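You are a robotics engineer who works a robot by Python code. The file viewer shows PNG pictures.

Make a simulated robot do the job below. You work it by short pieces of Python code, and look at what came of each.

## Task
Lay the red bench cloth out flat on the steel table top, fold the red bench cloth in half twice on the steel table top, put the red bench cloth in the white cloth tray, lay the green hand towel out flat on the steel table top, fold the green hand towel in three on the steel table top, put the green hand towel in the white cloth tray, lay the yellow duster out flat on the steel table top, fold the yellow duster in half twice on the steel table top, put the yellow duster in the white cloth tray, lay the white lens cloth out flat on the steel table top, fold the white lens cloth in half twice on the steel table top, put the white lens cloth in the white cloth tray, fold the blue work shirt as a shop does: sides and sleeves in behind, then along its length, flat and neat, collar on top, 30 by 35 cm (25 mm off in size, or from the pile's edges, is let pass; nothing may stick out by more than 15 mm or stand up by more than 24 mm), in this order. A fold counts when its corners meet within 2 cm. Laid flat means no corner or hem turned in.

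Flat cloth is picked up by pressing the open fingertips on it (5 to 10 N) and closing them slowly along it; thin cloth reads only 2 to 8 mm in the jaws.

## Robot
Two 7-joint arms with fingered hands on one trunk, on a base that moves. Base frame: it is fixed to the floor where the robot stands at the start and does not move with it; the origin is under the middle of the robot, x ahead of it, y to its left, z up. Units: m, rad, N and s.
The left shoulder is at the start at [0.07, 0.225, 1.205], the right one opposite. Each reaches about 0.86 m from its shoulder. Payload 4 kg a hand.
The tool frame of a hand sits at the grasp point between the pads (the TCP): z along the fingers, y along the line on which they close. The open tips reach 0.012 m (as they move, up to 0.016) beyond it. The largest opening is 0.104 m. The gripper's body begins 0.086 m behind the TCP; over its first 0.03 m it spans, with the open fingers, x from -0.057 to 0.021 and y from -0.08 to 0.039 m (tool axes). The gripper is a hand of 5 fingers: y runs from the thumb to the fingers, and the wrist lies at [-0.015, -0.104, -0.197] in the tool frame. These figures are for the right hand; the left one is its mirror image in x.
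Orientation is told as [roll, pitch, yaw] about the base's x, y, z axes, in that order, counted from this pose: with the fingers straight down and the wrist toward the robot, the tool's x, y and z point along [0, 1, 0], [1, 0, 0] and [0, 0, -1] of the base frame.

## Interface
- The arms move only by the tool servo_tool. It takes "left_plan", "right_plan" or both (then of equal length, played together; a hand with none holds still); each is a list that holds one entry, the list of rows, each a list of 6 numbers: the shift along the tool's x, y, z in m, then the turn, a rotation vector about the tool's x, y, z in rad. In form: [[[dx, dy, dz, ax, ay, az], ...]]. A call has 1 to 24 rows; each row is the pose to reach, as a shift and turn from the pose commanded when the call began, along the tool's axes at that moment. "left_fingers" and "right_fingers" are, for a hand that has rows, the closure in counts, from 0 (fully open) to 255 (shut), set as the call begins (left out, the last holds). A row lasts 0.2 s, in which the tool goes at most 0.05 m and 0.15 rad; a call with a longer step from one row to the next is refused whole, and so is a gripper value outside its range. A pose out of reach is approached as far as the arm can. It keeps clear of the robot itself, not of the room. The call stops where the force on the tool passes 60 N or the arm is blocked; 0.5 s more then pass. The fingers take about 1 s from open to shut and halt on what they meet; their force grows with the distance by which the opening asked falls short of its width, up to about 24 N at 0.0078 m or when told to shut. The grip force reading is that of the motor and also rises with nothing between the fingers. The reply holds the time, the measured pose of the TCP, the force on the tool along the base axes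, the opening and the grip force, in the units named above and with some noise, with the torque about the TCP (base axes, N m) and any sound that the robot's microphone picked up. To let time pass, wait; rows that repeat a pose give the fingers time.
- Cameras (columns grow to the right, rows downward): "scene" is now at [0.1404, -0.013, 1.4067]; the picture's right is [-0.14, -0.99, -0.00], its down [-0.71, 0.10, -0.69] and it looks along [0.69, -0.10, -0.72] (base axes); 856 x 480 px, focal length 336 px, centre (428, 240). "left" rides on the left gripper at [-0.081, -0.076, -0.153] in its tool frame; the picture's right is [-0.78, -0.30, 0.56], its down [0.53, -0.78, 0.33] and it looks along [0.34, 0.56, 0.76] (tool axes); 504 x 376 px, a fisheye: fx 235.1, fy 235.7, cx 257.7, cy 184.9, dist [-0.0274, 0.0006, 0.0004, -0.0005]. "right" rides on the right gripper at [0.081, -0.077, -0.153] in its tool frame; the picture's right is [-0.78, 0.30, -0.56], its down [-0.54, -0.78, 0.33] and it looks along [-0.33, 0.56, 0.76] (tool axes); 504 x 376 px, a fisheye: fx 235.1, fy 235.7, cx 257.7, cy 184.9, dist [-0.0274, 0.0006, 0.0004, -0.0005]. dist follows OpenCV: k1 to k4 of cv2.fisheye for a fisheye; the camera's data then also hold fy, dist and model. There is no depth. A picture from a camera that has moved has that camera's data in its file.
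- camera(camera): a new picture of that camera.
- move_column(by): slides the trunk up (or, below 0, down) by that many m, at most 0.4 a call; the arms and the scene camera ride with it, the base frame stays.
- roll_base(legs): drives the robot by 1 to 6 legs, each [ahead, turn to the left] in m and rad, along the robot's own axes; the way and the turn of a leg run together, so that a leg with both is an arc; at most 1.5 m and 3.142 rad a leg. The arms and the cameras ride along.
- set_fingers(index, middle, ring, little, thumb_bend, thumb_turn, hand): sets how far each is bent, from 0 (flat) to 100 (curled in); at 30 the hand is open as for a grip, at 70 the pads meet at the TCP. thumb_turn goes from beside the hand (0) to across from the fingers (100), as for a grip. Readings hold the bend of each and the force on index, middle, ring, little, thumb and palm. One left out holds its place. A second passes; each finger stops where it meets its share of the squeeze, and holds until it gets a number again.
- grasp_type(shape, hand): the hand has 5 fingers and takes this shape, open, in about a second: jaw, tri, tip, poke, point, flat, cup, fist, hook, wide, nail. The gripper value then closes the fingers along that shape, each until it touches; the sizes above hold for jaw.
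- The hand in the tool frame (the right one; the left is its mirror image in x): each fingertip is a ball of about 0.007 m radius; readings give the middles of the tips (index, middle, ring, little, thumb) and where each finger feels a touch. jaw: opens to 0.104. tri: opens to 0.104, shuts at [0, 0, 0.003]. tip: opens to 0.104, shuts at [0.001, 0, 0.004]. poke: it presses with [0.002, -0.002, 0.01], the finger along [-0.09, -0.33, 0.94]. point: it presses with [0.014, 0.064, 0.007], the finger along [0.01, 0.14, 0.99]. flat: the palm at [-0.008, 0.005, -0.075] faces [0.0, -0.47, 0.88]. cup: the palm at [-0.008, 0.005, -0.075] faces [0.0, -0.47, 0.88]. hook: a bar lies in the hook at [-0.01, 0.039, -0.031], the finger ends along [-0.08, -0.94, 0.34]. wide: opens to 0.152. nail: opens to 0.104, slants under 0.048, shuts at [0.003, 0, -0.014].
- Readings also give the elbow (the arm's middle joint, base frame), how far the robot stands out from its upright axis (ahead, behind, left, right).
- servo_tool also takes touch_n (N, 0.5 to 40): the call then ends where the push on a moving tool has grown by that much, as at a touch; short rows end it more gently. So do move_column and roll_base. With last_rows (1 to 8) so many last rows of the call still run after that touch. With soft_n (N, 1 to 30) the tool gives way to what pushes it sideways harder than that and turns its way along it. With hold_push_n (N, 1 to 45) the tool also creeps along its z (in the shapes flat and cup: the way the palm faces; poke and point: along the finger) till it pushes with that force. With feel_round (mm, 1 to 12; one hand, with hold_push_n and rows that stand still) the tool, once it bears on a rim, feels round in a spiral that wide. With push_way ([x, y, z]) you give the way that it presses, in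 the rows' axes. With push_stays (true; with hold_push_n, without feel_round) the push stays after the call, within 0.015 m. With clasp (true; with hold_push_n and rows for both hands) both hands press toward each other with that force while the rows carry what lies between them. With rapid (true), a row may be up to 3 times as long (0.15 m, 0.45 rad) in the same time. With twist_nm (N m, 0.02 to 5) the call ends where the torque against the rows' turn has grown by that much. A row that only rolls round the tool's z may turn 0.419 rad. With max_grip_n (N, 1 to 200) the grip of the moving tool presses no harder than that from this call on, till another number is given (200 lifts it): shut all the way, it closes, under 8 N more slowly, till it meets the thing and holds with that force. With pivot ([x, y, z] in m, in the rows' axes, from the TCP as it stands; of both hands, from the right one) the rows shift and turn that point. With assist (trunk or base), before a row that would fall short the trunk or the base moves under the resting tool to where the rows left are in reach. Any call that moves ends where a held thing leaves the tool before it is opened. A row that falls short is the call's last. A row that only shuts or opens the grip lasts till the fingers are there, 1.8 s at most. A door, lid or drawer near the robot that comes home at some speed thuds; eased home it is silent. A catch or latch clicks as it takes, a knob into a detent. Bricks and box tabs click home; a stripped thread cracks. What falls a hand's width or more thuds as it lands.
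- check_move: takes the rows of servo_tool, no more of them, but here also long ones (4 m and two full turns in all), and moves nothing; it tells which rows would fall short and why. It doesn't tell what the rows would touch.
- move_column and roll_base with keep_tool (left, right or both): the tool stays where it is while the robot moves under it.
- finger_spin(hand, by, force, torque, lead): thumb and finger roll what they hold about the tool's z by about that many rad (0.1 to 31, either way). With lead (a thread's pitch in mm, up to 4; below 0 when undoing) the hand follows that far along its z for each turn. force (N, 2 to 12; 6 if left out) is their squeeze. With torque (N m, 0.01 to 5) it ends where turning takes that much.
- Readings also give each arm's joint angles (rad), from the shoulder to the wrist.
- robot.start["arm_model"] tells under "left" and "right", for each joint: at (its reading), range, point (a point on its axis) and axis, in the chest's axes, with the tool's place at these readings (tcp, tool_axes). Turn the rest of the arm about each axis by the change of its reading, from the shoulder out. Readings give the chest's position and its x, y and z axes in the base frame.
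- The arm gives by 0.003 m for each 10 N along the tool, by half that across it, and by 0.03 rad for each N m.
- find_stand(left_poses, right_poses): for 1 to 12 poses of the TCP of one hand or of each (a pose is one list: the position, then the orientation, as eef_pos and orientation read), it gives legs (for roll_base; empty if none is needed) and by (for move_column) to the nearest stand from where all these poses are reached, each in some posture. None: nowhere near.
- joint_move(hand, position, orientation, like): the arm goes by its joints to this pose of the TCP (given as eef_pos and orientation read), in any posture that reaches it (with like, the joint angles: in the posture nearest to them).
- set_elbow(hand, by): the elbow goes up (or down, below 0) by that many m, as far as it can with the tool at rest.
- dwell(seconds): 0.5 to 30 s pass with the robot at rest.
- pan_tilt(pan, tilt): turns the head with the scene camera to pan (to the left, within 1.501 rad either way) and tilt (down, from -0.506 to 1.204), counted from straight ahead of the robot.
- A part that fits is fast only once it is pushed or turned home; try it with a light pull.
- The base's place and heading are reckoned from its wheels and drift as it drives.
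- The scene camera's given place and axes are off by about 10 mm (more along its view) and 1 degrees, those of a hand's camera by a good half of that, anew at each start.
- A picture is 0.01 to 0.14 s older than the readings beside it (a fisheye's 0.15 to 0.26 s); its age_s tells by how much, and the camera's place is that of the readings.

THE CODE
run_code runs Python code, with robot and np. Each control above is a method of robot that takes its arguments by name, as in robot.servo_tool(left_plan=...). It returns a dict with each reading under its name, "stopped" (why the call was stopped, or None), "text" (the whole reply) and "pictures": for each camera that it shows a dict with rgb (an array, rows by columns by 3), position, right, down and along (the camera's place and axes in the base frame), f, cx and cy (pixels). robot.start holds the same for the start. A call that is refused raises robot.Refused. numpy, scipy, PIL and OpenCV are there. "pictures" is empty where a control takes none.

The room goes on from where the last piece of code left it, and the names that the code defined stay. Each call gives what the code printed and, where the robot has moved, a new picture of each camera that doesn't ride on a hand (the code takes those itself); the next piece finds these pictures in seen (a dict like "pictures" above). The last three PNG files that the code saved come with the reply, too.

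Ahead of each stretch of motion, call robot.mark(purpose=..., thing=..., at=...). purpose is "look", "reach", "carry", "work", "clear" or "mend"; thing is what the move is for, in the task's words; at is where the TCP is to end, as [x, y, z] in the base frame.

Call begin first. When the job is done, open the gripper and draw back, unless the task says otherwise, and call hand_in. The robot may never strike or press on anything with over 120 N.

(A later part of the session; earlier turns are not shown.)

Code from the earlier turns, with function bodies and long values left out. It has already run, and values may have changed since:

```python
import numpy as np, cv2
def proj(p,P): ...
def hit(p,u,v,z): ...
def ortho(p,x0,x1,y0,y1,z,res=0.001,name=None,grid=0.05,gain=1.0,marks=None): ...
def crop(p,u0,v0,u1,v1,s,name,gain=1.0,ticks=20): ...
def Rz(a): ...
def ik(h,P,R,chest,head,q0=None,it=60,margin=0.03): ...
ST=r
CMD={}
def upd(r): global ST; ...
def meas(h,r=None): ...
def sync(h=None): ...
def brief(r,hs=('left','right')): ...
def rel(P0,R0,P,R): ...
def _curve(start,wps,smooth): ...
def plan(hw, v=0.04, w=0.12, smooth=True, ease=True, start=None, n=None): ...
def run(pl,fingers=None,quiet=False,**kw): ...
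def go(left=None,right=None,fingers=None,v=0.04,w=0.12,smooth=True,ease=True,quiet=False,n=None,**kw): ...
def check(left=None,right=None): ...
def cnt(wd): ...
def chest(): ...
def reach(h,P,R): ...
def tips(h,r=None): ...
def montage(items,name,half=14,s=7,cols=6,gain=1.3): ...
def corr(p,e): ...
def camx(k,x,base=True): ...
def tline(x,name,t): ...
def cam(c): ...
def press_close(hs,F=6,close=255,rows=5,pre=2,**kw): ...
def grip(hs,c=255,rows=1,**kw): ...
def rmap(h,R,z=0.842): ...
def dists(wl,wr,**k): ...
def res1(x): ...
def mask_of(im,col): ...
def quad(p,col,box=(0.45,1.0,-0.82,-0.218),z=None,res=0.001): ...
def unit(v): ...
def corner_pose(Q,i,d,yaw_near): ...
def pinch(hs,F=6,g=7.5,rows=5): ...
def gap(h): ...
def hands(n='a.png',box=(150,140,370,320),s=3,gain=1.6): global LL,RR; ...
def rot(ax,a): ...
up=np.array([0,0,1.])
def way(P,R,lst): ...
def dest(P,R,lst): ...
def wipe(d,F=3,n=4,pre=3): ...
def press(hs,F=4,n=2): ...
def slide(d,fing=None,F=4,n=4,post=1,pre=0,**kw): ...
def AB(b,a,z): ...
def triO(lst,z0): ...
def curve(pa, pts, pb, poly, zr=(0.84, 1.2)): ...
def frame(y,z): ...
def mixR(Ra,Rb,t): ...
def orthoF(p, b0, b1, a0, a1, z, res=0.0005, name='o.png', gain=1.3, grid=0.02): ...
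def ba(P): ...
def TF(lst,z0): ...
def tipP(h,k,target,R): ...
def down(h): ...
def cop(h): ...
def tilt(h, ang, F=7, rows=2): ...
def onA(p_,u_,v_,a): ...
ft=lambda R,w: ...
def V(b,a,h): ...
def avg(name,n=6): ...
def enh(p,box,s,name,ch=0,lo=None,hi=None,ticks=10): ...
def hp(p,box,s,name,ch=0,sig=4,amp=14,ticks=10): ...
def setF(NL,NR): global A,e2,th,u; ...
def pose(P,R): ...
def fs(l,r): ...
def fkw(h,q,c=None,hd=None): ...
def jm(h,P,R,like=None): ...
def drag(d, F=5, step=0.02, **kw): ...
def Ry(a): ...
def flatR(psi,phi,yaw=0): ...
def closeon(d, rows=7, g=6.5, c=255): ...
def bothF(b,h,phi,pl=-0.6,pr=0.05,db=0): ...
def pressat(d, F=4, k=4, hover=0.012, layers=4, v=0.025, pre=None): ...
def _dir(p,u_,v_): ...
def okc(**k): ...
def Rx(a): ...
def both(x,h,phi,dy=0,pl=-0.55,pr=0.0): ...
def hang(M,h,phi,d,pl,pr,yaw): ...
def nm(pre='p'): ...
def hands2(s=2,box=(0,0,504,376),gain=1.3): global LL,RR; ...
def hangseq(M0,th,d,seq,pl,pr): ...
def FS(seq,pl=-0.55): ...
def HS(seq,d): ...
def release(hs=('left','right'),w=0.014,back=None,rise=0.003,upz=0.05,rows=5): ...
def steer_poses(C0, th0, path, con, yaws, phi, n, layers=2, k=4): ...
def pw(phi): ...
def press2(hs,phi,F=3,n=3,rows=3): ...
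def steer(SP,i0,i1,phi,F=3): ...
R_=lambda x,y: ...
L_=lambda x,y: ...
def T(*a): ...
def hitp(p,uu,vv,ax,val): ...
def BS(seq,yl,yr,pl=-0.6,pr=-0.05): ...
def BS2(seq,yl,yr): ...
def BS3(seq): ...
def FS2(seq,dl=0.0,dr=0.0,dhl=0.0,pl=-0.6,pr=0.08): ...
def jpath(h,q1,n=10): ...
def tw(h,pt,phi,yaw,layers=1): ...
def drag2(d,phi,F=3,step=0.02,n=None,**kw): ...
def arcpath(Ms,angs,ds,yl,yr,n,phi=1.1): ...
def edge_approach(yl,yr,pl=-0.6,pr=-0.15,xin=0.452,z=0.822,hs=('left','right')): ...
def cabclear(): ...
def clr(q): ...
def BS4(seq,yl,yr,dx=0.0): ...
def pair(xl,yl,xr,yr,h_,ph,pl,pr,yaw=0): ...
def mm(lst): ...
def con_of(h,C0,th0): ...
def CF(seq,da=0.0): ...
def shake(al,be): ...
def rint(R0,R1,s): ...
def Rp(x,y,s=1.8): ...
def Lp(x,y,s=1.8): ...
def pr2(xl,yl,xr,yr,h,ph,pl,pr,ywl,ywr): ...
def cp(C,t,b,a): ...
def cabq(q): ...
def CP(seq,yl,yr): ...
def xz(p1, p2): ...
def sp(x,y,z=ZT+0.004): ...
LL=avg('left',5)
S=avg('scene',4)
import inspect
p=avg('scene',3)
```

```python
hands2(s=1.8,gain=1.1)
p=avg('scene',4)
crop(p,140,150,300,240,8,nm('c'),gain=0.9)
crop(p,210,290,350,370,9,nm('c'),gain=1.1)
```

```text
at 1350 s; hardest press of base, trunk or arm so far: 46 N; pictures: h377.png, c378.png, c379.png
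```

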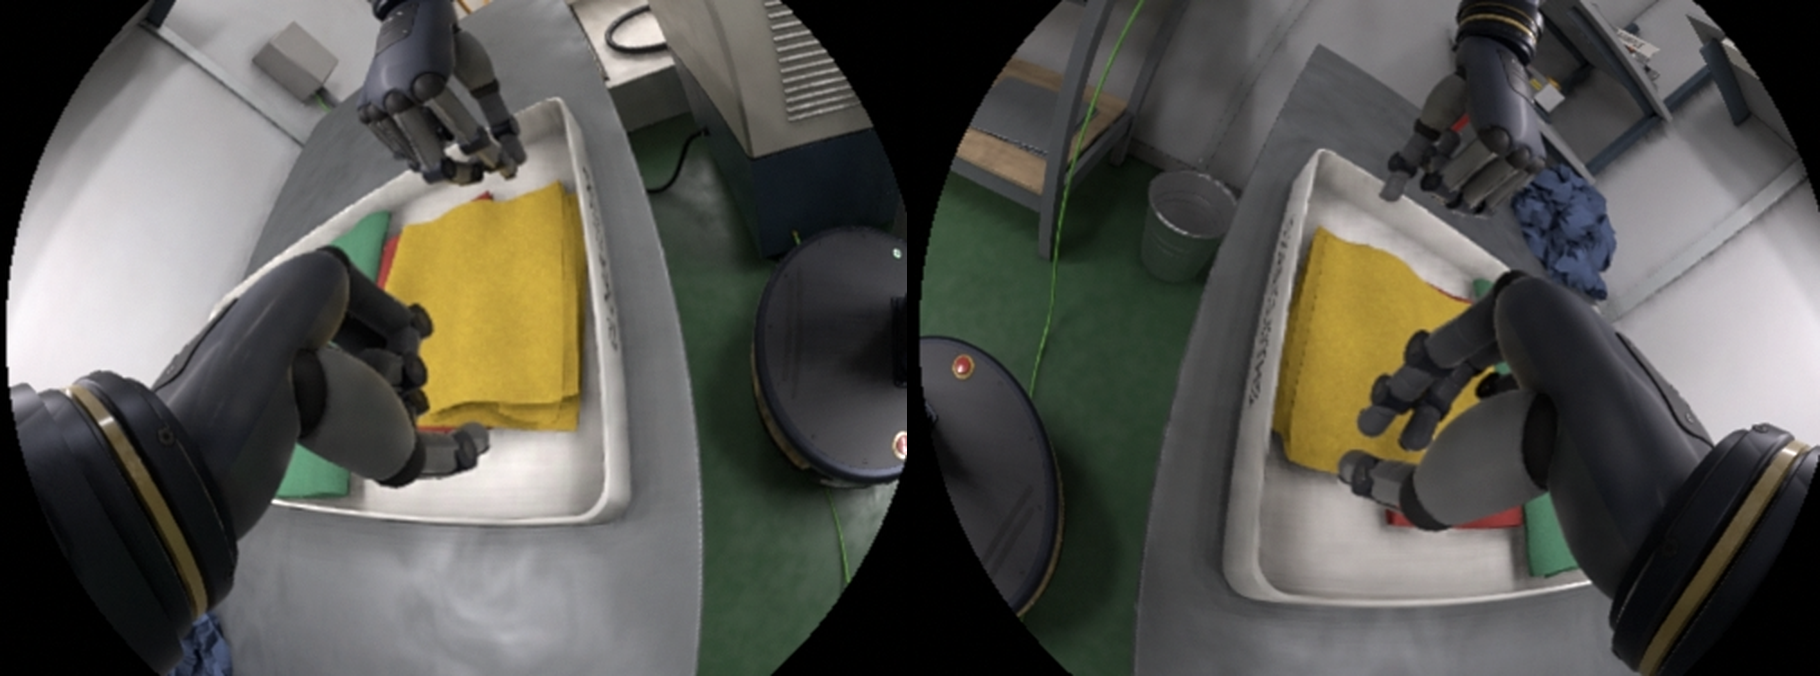

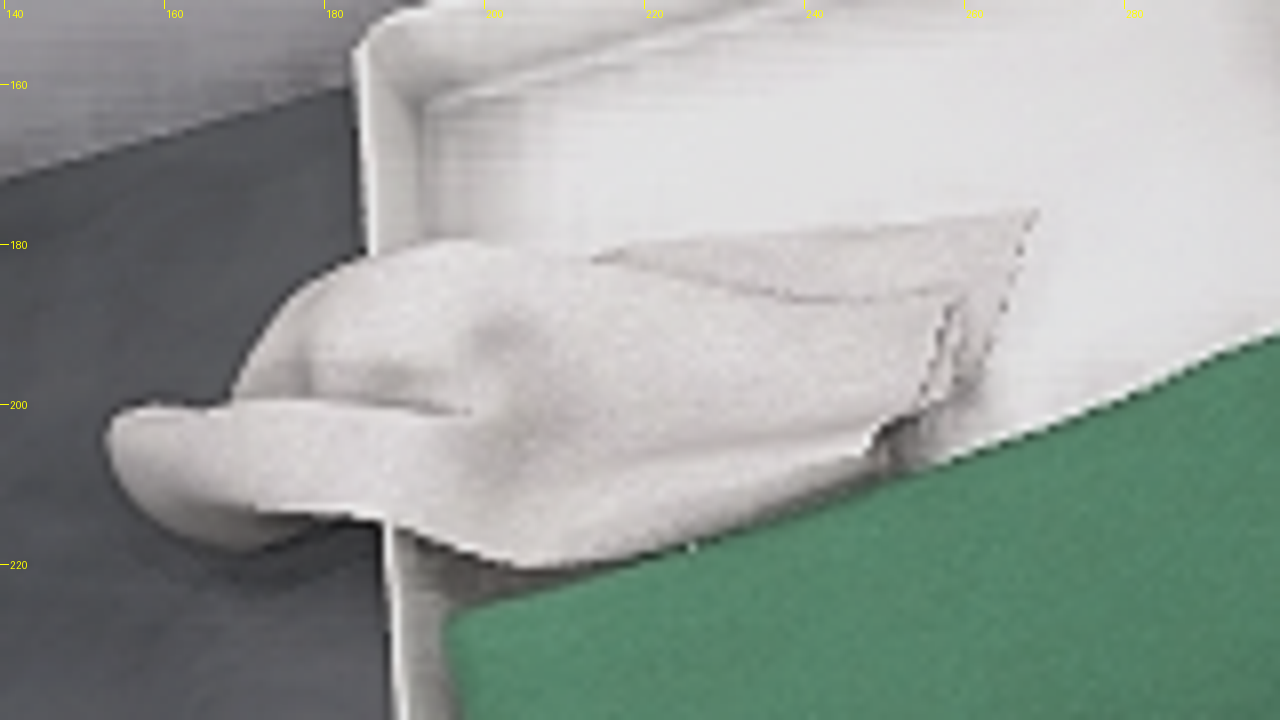

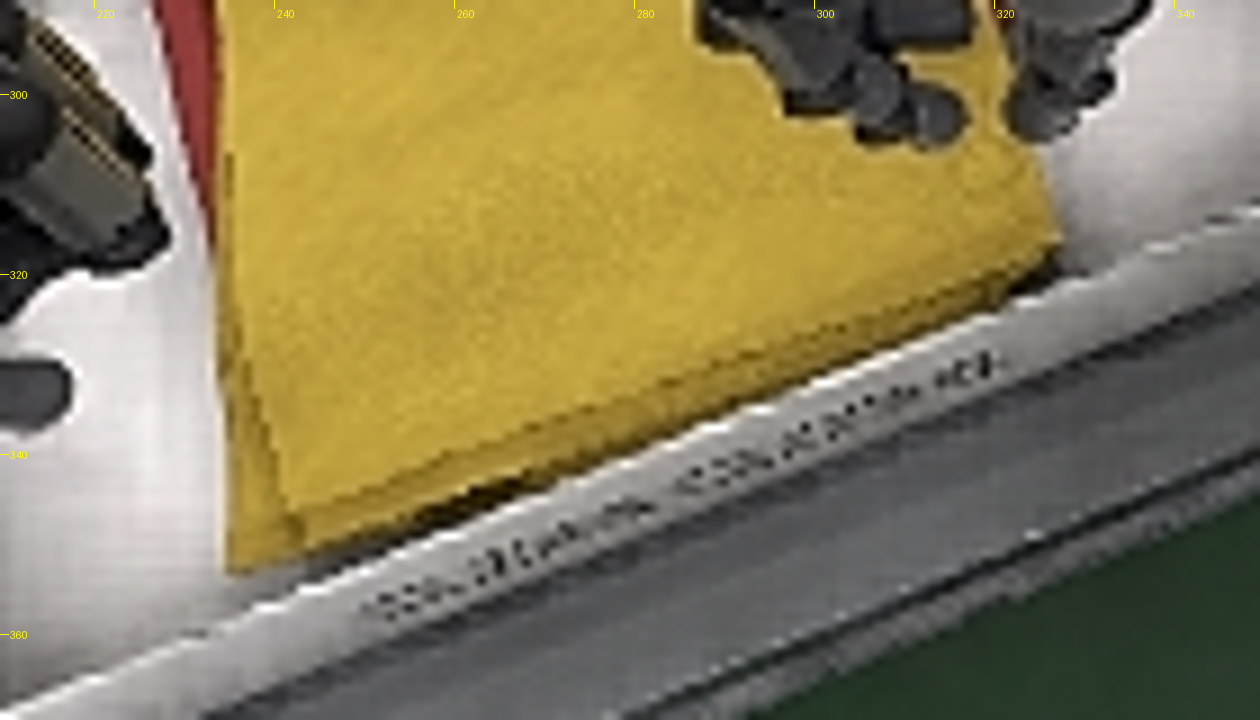

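```python
LL=avg('left',4); RR=avg('right',4)
crop(LL,260,60,350,150,10,nm('c'),gain=1.5,ticks=10)
crop(LL,230,190,350,260,10,nm('c'),gain=1.5,ticks=10)
crop(RR,180,110,290,290,6,nm('c'),gain=1.5,ticks=10)
print(tips('left')); print(tips('right')); print(ST['left_bend'],ST['right_bend'])
```

```text
[[0.5471 0.0444 0.9565]
 [0.5563 0.06   0.9289]
 [0.5746 0.0573 0.954 ]
 [0.5845 0.0626 0.9601]
 [0.5462 0.0553 0.8941]]
[[ 0.5356 -0.1288  0.8867]
 [ 0.5495 -0.1369  0.8987]
 [ 0.5612 -0.1543  0.94  ]
 [ 0.5727 -0.1586  0.9478]
 [ 0.5319 -0.1488  0.8794]]
[100.0, 87.0, 95.0, 96.0, 46.0, 100.0] [73.0, 77.0, 95.0, 96.0, 60.0, 98.0]
at 1350 s; hardest press of base, trunk or arm so far: 46 N; pictures: c380.png, c381.png, c382.png
```

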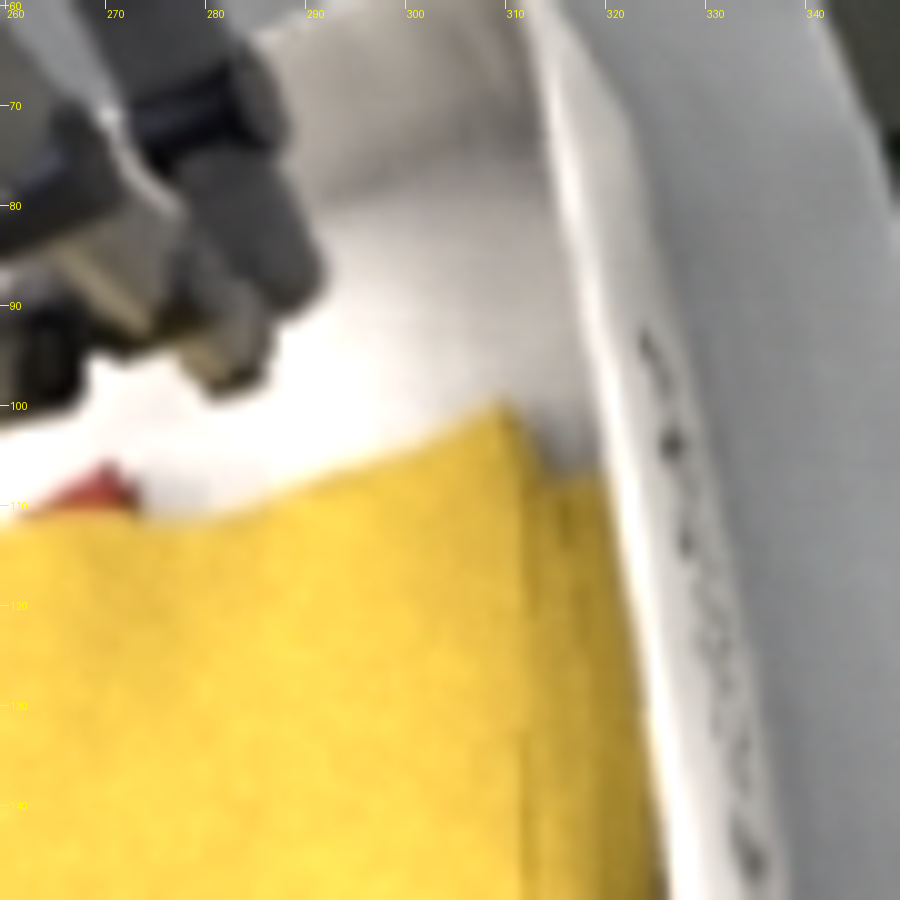

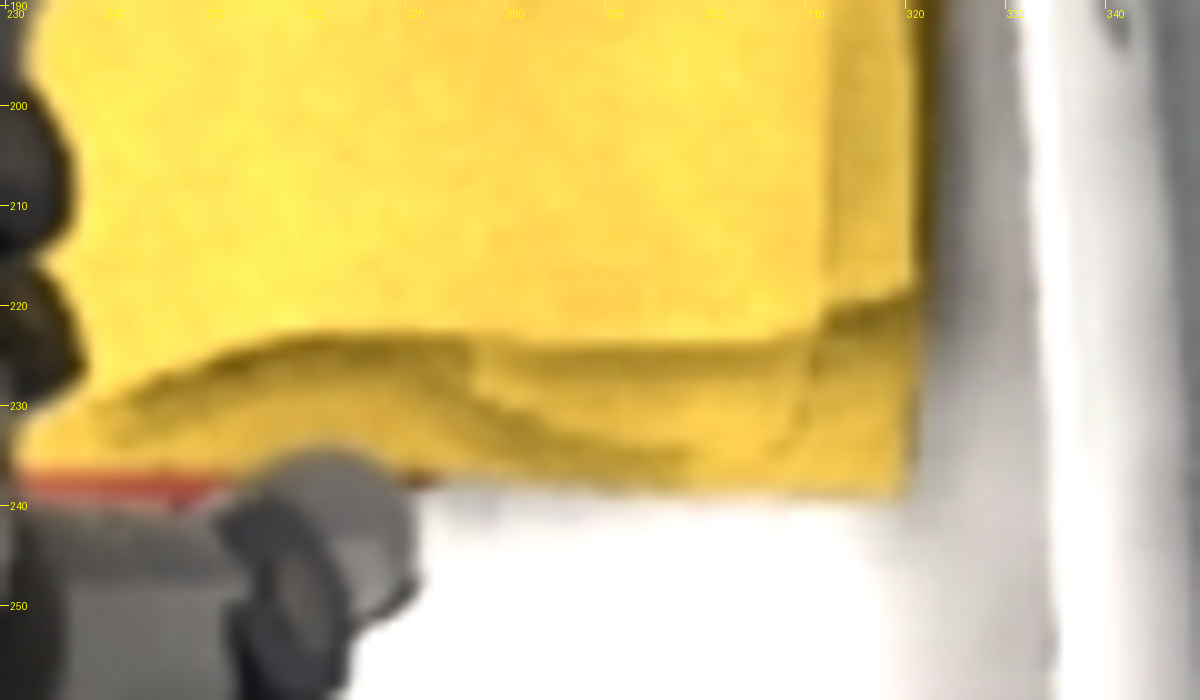

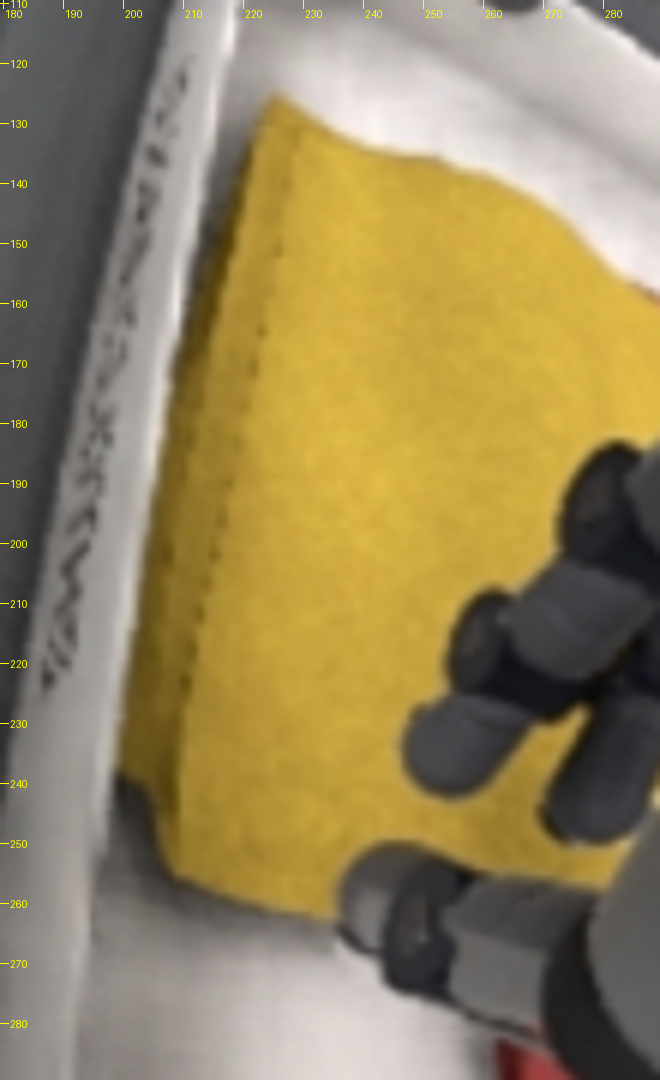

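```python
p=avg('scene',3)
for uv,z in [((153,203),0.87),((165,207),0.885),((187,207),0.895),((187,190),0.895),((170,217),0.845),((269,175.5),0.846),((248,206),0.86),((205,219),0.86)]:
    print(uv,hit(p,*uv,z))
PL,RL=CMD['left']; PR,RR_=CMD['right']
WL=[(PL+up*0.07,RL),(np.array([0.66,0.10,1.01]),flatR(0,1.15,-0.55)),(np.array([0.80,0.15,0.985]),flatR(0,0.9,0.0))]
WR=[(PR+up*0.07,RR_),(np.array([0.55,-0.24,1.02]),flatR(0,1.0,0.9)),(np.array([0.56,-0.38,1.04]),flatR(0,0.5,0.5))]
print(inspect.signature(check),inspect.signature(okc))
print(check(left=WL,right=WR))
print(shake(0.55,0.3)); print(flatR(0,0.5,0.5)); print(flatR(-1.57,0.3,0.55))
```

```text
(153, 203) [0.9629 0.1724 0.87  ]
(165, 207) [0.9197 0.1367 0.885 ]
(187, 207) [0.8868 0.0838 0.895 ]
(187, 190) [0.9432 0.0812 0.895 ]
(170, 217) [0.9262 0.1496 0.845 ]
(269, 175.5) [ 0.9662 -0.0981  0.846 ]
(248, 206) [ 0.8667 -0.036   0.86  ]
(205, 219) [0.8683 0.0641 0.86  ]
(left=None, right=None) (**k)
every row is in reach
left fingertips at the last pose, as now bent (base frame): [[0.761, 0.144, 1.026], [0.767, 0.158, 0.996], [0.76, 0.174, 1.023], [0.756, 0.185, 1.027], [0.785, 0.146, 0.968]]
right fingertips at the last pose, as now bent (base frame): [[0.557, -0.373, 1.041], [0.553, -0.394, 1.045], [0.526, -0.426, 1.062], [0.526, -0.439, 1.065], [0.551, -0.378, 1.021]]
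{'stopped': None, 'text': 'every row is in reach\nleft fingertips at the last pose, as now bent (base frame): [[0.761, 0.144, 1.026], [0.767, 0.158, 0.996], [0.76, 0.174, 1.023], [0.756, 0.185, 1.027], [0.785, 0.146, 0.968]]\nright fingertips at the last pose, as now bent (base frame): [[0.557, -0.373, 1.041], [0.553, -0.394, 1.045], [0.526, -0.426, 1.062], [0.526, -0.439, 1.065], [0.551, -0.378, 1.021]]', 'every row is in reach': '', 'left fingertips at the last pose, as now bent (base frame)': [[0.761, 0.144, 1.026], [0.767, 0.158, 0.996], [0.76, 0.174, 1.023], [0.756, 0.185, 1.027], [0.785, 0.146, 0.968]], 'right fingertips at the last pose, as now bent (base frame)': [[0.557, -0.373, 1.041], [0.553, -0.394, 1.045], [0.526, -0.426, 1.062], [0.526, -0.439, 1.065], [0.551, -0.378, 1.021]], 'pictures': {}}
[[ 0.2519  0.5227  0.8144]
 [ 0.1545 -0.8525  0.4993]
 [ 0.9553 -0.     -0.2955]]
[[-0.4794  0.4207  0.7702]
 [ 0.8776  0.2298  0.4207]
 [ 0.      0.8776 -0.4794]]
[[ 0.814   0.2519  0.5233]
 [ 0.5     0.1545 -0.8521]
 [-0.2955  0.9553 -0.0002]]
at 1350 s; hardest press of base, trunk or arm so far: 46 N; pictures: scene
```

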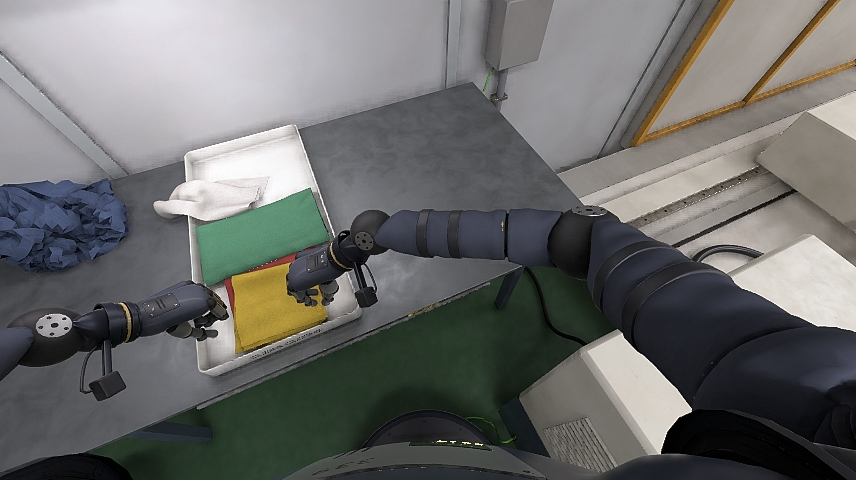

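```python
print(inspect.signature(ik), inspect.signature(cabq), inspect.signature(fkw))
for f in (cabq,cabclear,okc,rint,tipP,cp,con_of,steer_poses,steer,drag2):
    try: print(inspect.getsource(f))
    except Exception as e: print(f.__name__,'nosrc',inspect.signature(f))
print(cabclear())
for ph in (0.8,1.0,1.15):
    print(ph, check(left=WL+[(np.array([0.925,0.14,0.872]),flatR(0,ph,0.2))])['text'][:400])
```

```text
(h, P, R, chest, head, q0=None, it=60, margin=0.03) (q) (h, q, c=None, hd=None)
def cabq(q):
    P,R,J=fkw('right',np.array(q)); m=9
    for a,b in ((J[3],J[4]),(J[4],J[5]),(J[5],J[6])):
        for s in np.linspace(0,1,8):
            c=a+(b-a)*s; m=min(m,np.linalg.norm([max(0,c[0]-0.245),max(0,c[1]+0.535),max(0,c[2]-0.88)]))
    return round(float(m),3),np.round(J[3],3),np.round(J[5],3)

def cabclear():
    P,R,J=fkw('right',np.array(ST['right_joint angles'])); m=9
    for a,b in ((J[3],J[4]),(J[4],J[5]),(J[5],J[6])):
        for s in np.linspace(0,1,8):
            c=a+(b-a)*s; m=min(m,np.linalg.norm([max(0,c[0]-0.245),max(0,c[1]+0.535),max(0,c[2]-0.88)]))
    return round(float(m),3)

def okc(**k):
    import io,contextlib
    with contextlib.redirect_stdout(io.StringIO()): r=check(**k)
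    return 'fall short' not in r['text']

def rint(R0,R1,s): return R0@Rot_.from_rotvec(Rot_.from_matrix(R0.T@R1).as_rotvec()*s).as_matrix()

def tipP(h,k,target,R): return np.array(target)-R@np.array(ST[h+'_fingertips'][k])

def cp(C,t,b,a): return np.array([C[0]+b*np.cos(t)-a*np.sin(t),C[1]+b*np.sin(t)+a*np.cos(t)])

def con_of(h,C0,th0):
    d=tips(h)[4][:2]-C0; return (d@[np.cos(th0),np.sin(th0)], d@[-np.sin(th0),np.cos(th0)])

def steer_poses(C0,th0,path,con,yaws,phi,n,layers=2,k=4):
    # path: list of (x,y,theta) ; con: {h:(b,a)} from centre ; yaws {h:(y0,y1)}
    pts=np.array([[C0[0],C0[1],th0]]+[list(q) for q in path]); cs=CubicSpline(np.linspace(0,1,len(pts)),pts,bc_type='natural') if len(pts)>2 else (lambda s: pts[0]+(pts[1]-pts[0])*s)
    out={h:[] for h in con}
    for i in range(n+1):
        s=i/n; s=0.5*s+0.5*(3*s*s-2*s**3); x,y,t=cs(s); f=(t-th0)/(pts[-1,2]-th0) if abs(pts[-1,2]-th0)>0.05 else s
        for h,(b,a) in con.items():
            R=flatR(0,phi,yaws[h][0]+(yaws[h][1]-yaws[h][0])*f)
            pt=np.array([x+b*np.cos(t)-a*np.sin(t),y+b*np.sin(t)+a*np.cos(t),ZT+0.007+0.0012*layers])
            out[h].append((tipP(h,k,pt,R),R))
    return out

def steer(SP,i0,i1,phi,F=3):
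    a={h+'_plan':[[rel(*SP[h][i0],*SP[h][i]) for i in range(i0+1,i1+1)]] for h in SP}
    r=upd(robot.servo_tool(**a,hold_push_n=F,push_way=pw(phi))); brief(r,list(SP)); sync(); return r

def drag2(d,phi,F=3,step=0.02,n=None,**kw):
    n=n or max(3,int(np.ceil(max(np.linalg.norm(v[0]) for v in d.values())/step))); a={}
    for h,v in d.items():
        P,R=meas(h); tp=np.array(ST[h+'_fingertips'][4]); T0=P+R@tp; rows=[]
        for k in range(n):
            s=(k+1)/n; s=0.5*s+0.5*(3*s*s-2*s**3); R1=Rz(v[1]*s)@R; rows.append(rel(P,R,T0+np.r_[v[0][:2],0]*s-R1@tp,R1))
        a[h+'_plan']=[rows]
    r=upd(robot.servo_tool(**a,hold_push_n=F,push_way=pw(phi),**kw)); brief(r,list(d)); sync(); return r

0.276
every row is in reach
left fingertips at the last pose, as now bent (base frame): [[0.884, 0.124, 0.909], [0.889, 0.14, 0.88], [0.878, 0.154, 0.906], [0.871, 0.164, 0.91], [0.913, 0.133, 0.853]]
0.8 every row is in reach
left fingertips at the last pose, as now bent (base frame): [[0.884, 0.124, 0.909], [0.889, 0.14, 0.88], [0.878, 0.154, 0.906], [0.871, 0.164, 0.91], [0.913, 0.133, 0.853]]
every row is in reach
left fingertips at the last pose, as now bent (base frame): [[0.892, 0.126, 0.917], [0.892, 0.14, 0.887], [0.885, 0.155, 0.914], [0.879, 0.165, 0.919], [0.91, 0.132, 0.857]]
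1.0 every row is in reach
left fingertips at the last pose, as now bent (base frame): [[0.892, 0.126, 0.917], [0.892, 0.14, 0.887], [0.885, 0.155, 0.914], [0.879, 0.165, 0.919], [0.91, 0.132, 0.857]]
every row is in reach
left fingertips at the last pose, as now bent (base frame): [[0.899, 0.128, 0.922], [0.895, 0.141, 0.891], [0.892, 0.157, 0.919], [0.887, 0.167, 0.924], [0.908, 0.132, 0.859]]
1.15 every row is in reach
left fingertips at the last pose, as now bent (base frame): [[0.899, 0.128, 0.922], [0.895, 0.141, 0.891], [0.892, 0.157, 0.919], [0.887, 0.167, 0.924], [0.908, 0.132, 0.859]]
at 1350 s; hardest press of base, trunk or arm so far: 46 N; pictures: scene
```

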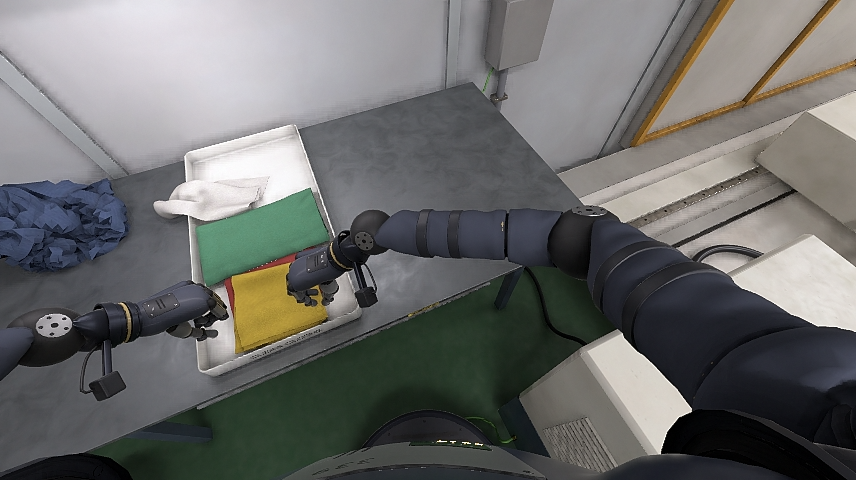

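```python
def shakeL(al,be): return frame(np.array([np.sin(al),np.cos(al),0]),np.array([np.cos(be)*np.cos(al),-np.cos(be)*np.sin(al),-np.sin(be)]))
Rw=shake(0.45,0.35)
WL=[(PL+up*0.07,RL),(np.array([0.64,0.09,1.01]),flatR(0,1.2,-0.7)),(np.array([0.75,0.13,1.01]),flatR(0,1.05,-0.2)),(np.array([0.85,0.145,0.97]),flatR(0,1.0,0.1))]
WR=[(PR+up*0.07,RR_),(np.array([0.56,-0.23,1.02]),flatR(0,1.0,0.9)),(np.array([0.59,-0.33,1.05]),flatR(-0.4,0.5,0.5)),(np.array([0.60,-0.40,1.03]),Rw)]
c=check(left=WL,right=WR)
q=np.array(ST['right_joint angles'])
for P,R in WR:
    o=ik('right',P,R,*chest(),q0=q); print(o); q=o[0]; print(cabq(q))
```

```text
every row is in reach
left fingertips at the last pose, as now bent (base frame): [[0.816, 0.135, 1.015], [0.817, 0.149, 0.985], [0.812, 0.165, 1.012], [0.807, 0.176, 1.017], [0.834, 0.14, 0.954]]
right fingertips at the last pose, as now bent (base frame): [[0.602, -0.396, 1.038], [0.584, -0.402, 1.027], [0.542, -0.418, 1.028], [0.532, -0.423, 1.019], [0.595, -0.377, 1.036]]
(array([ 1.1011,  0.114 , -1.6029,  1.4757,  1.4999, -0.6477, -0.5174]), 0.0001289393653198706, array([ 0.3521, -0.5284,  1.1749]))
(0.314, array([ 0.352, -0.528,  1.175]), array([ 0.523, -0.274,  1.128]))
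(array([ 0.884 ,  0.5186, -1.3731,  1.8526,  0.9295, -0.3574,  0.0343]), 0.000147168988863181, array([ 0.2483, -0.627 ,  1.14  ]))
(0.258, array([ 0.248, -0.627,  1.14 ]), array([ 0.451, -0.392,  1.13 ]))
(array([-0.0549,  0.128 , -0.5359,  1.9189, -0.3107, -0.0635,  0.1991]), 0.0002063906375165528, array([ 0.0711, -0.4379,  0.9958]))
(0.151, array([ 0.071, -0.438,  0.996]), array([ 0.371, -0.378,  1.048]))
(array([-0.1628, -0.3714, -0.1442,  1.9785, -0.1194, -0.5666,  1.0711]), 0.00019031113304592644, array([ 0.0981, -0.2831,  1.0192]))
(0.257, array([ 0.098, -0.283,  1.019]), array([ 0.383, -0.389,  1.084]))
at 1350 s; hardest press of base, trunk or arm so far: 46 N; pictures: scene
```

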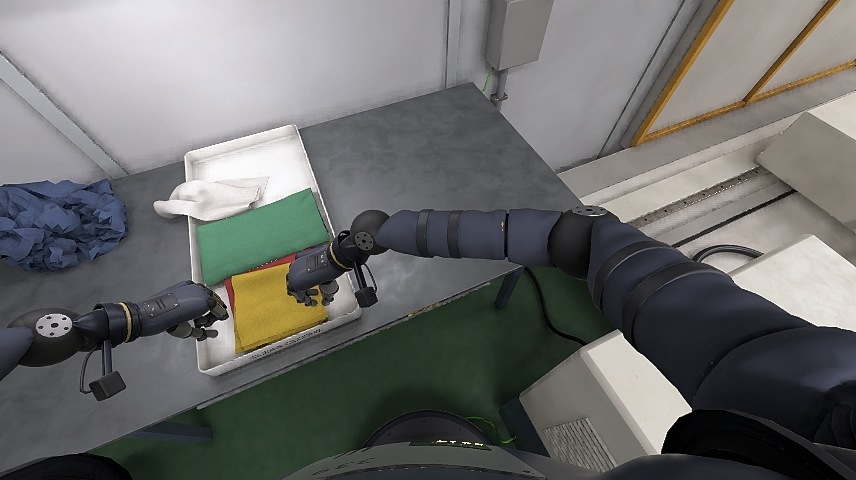

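```python
WR[2]=(np.array([0.60,-0.36,1.05]),WR[2][1]); WR[3]=(np.array([0.60,-0.48,1.04]),Rw)
robot.mark(purpose='clear',thing='yellow duster',at=[float(x) for x in WL[0][0]])
go(left=WL[:1],right=WR[:1],quiet=True)
robot.mark(purpose='reach',thing='white lens cloth',at=[0.925,0.14,0.872])
go(left=WL[1:],right=WR[1:],fingers={'left':cnt(0.07),'right':cnt(0.046)})
print(cabclear(),ST['left_shape'],ST['right_shape'])
LL=avg('left',3); crop(LL,100,40,420,300,4,nm('c'),gain=1.0)
```

```text
left p [0.8509, 0.1423, 0.9689] o [-0.011, -0.568, 0.1] F [-0.4, -0.3, -1.0] w 0.071 gf 0.0 ff [0.0, 0.1, 0.0, 0.1, 0.0, 0.1] el [0.3469, 0.1366, 1.0389]
right p [0.601, -0.4783, 1.0424] o [1.222, -0.002, -1.121] F [-0.4, 0.8, -0.2] w 0.0453 gf 0.0 ff [0.1, 0.1, 0.1, 0.0, 0.0, 0.1] el [0.1036, -0.387, 0.9942]
t 1358.5 stopped None 
0.183 tri tri
at 1359 s; hardest press of base, trunk or arm so far: 46 N; pictures: scene, c383.png
```

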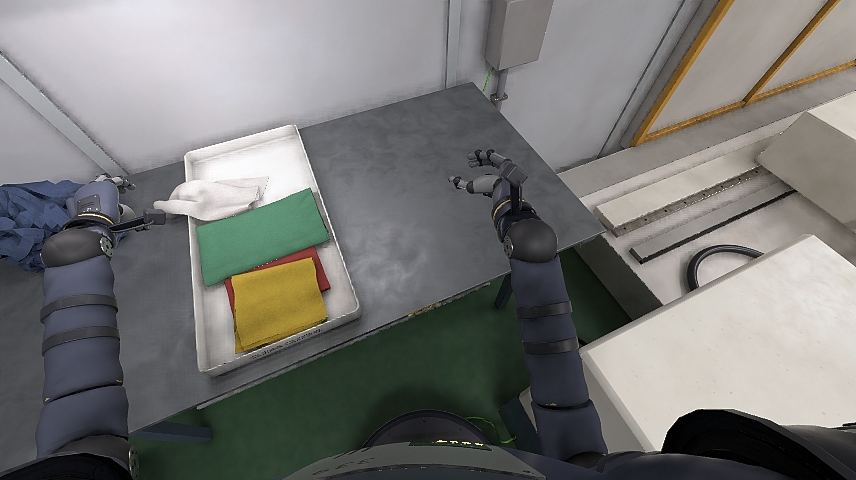

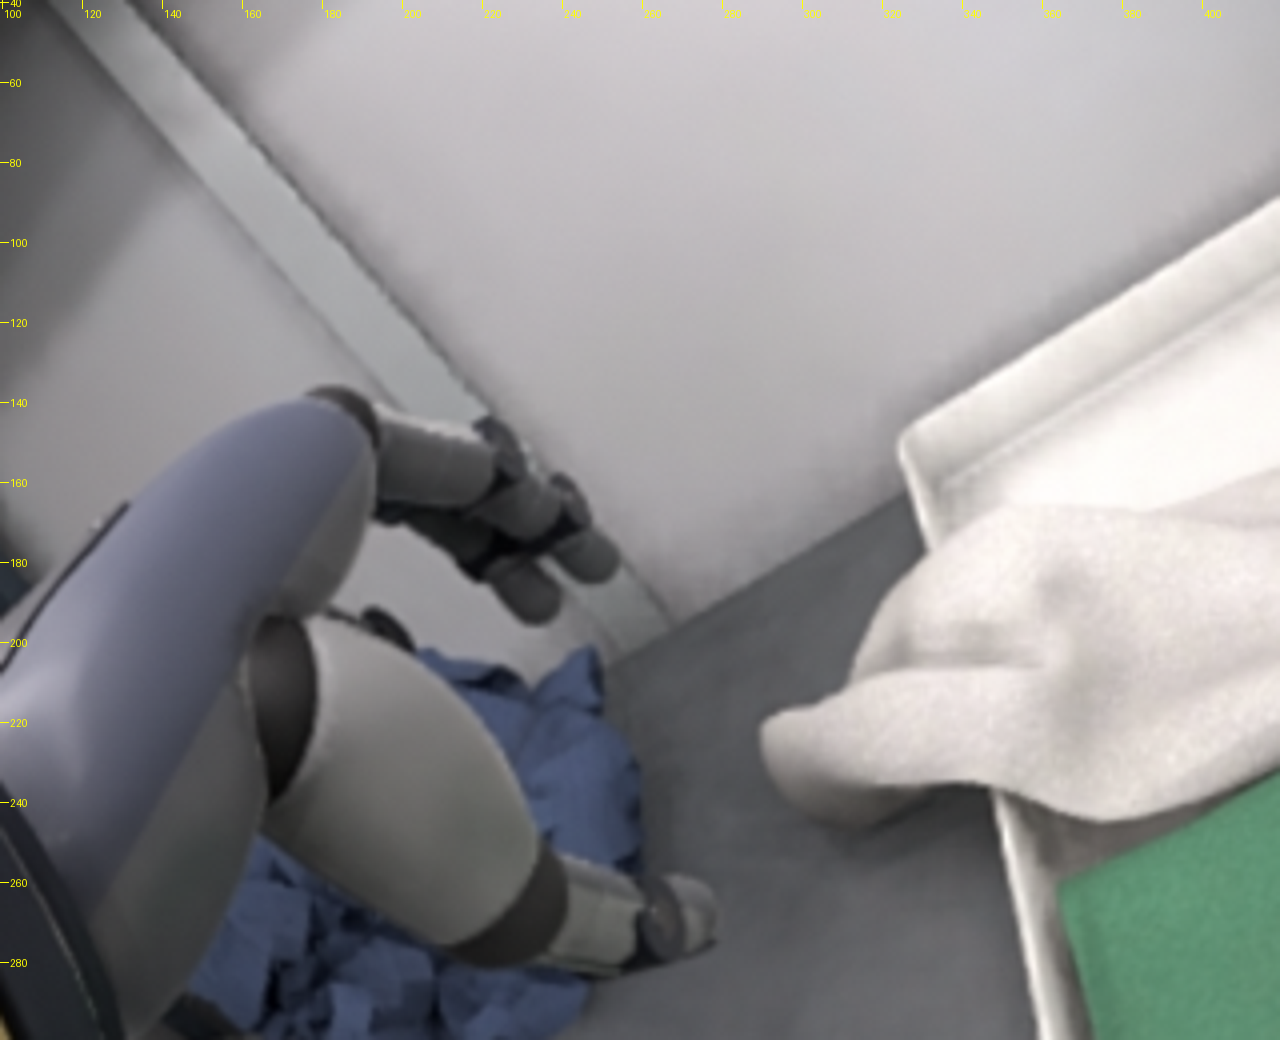

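```python
p=avg('scene',3)
print(T((p,153,203),(LL,290,224)))
print(T((p,168.5,199.5),(LL,312.5,210)))
print(T((p,198,201),(LL,360,205)))
print(T((p,187.5,214.5),(LL,348,237)))
print(T((p,185.5,181.5),(LL,332,177)))
print(T((p,168,217.5),(LL,314,246)))
print(tips('left'))
```

```text
[1.0029 0.1943 0.8362] [0.0006, 0.0006]
[1.0029 0.1943 0.8362]
[0.9365 0.1255 0.8877] [0.0013, 0.0013]
[0.9365 0.1255 0.8877]
[0.9143 0.0672 0.8768] [0.001, 0.001]
[0.9143 0.0672 0.8768]
[0.8679 0.0876 0.887 ] [0.0022, 0.0022]
[0.8679 0.0876 0.887 ]
[0.988  0.0887 0.8842] [0.0001, 0.0001]
[0.988  0.0887 0.8842]
[0.8348 0.1064 0.9266] [0.0017, 0.0017]
[0.8348 0.1064 0.9266]
[[0.8888 0.1379 0.988 ]
 [0.8869 0.1553 0.9879]
 [0.8128 0.1642 1.0117]
 [0.8079 0.175  1.0165]
 [0.8169 0.139  0.9425]]
at 1359 s; hardest press of base, trunk or arm so far: 46 N; pictures: none, as the robot has not moved
```

```python
RR=avg('right',3); crop(RR,0,0,504,376,3,nm('c'),gain=1.0)
print(proj(RR,np.array([0.93,0.14,0.88])))
```

```text
[ 95.9895 370.1053]
at 1359 s; hardest press of base, trunk or arm so far: 46 N; pictures: c384.png
```

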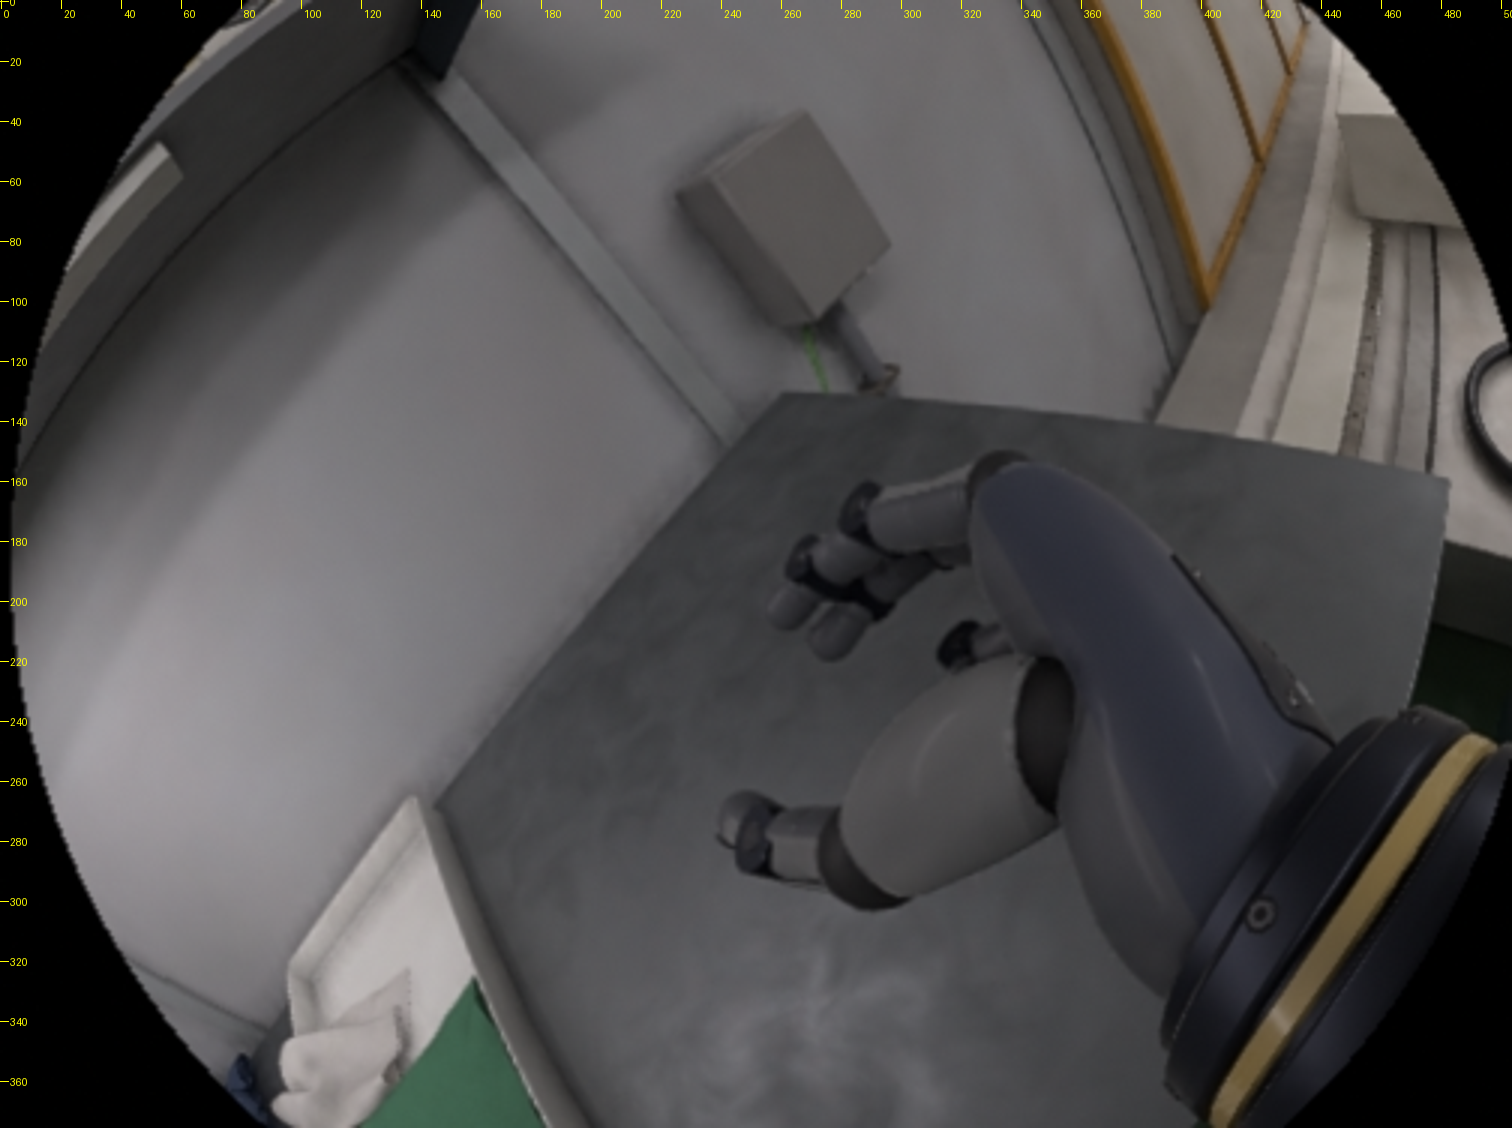

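```python
print(T((p,158,202),(RR,91,368)),T((LL,298,219),(RR,91,368)))
Rg=flatR(0,1.15,-0.15)
W=[(np.array([0.915,0.152,0.925]),flatR(0,1.1,-0.05)),(np.array([0.932,0.148,0.872]),Rg)]
if okc(left=W):
    go(left=W,v=0.03)
    print(tips('left'))
    LL=avg('left',3); crop(LL,150,100,400,300,5,nm('c'),gain=1.0)
else: check(left=W)
```

```text
[0.9359 0.1471 0.8929] [0.0015, 0.0015]
[0.9329 0.145  0.8919] [0.0039, 0.0039]
[0.9359 0.1471 0.8929] [0.9329 0.145  0.8919]
left p [0.933, 0.1434, 0.8713] o [-0.011, -0.425, -0.143] F [-0.3, 0.0, 0.3] w 0.071 gf 0.1 ff [0.0, 0.1, 0.0, 0.0, 0.2, 0.0] el [0.479, 0.129, 1.1256]
t 1360.4 stopped None 
[[0.9711 0.1297 0.8848]
 [0.9734 0.147  0.8848]
 [0.9077 0.1729 0.9188]
 [0.9063 0.1845 0.9241]
 [0.8958 0.1489 0.85  ]]
at 1360 s; hardest press of base, trunk or arm so far: 46 N; pictures: scene, c385.png
```

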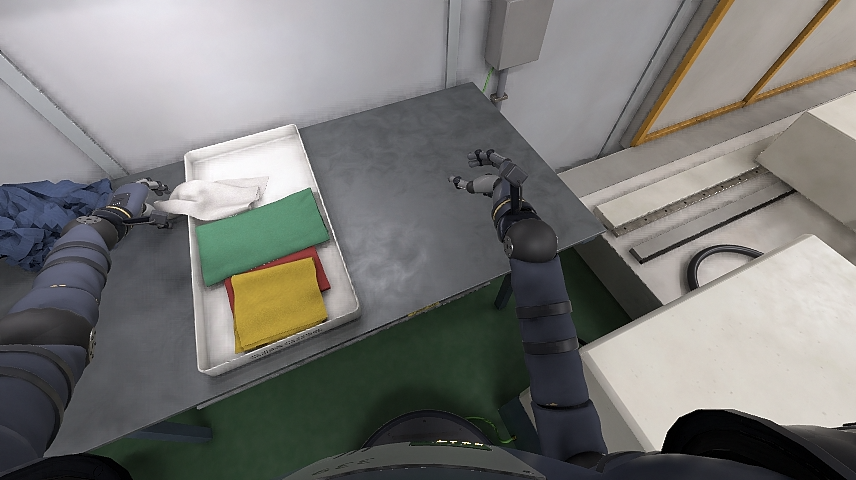

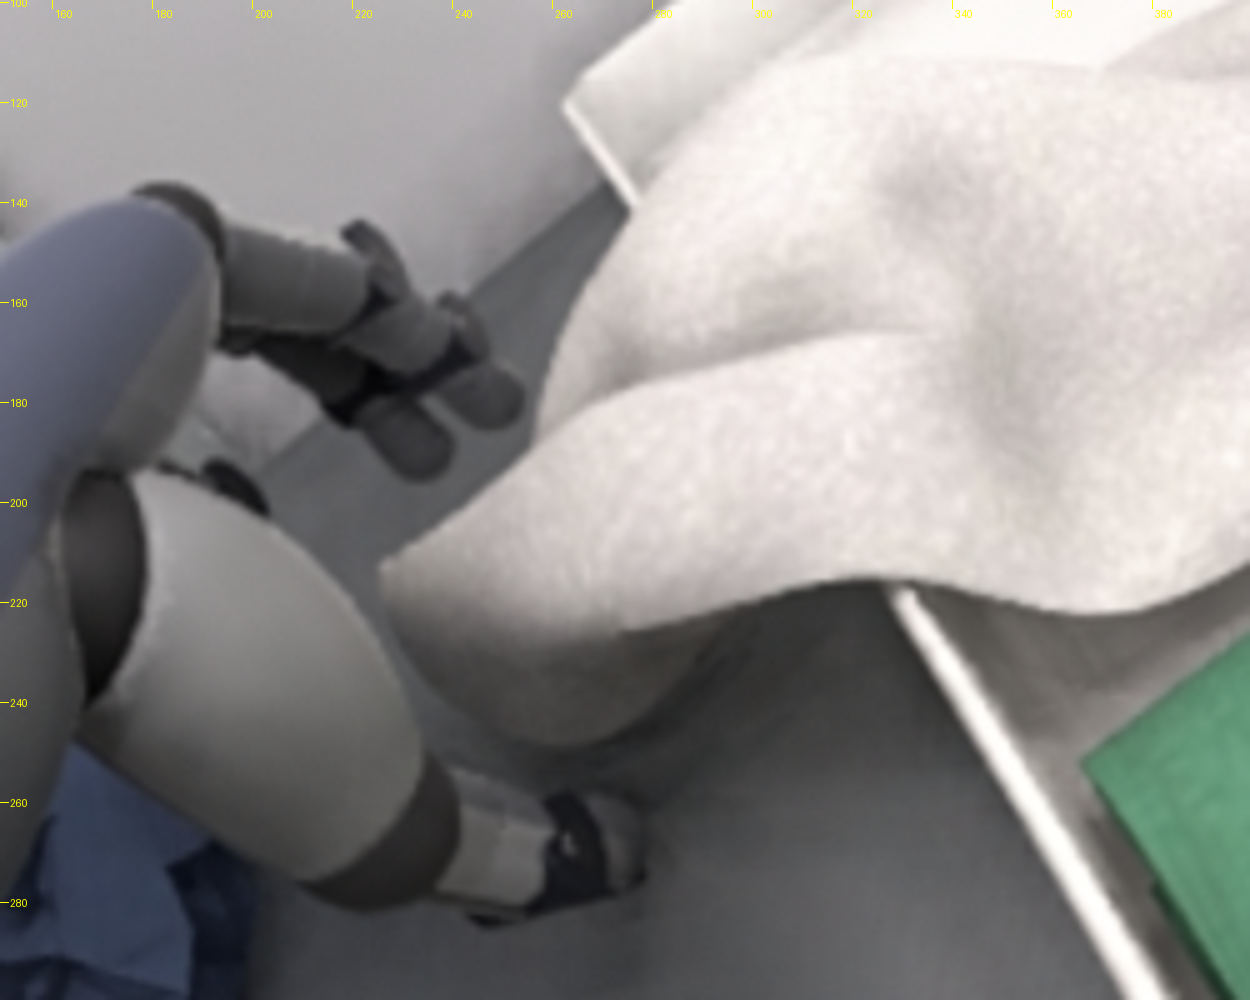

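```python
closeon({'left':[(0.932,0.146,0.874)]},rows=8,g=4.5)
LL=avg('left',2); crop(LL,150,100,400,300,4,nm('c'),gain=1.0)
```

```text
left p [0.9344, 0.1449, 0.8735] o [-0.009, -0.423, -0.143] F [0.2, -0.7, -0.3] w 0.0 gf 4.6 ff [0.0, 0.2, 0.1, 0.0, 0.0, 0.0] el [0.4786, 0.131, 1.1229]
t 1363.7 stopped None 
left gap [0.0185, 0.0178]
at 1364 s; hardest press of base, trunk or arm so far: 46 N; pictures: scene, c386.png
```

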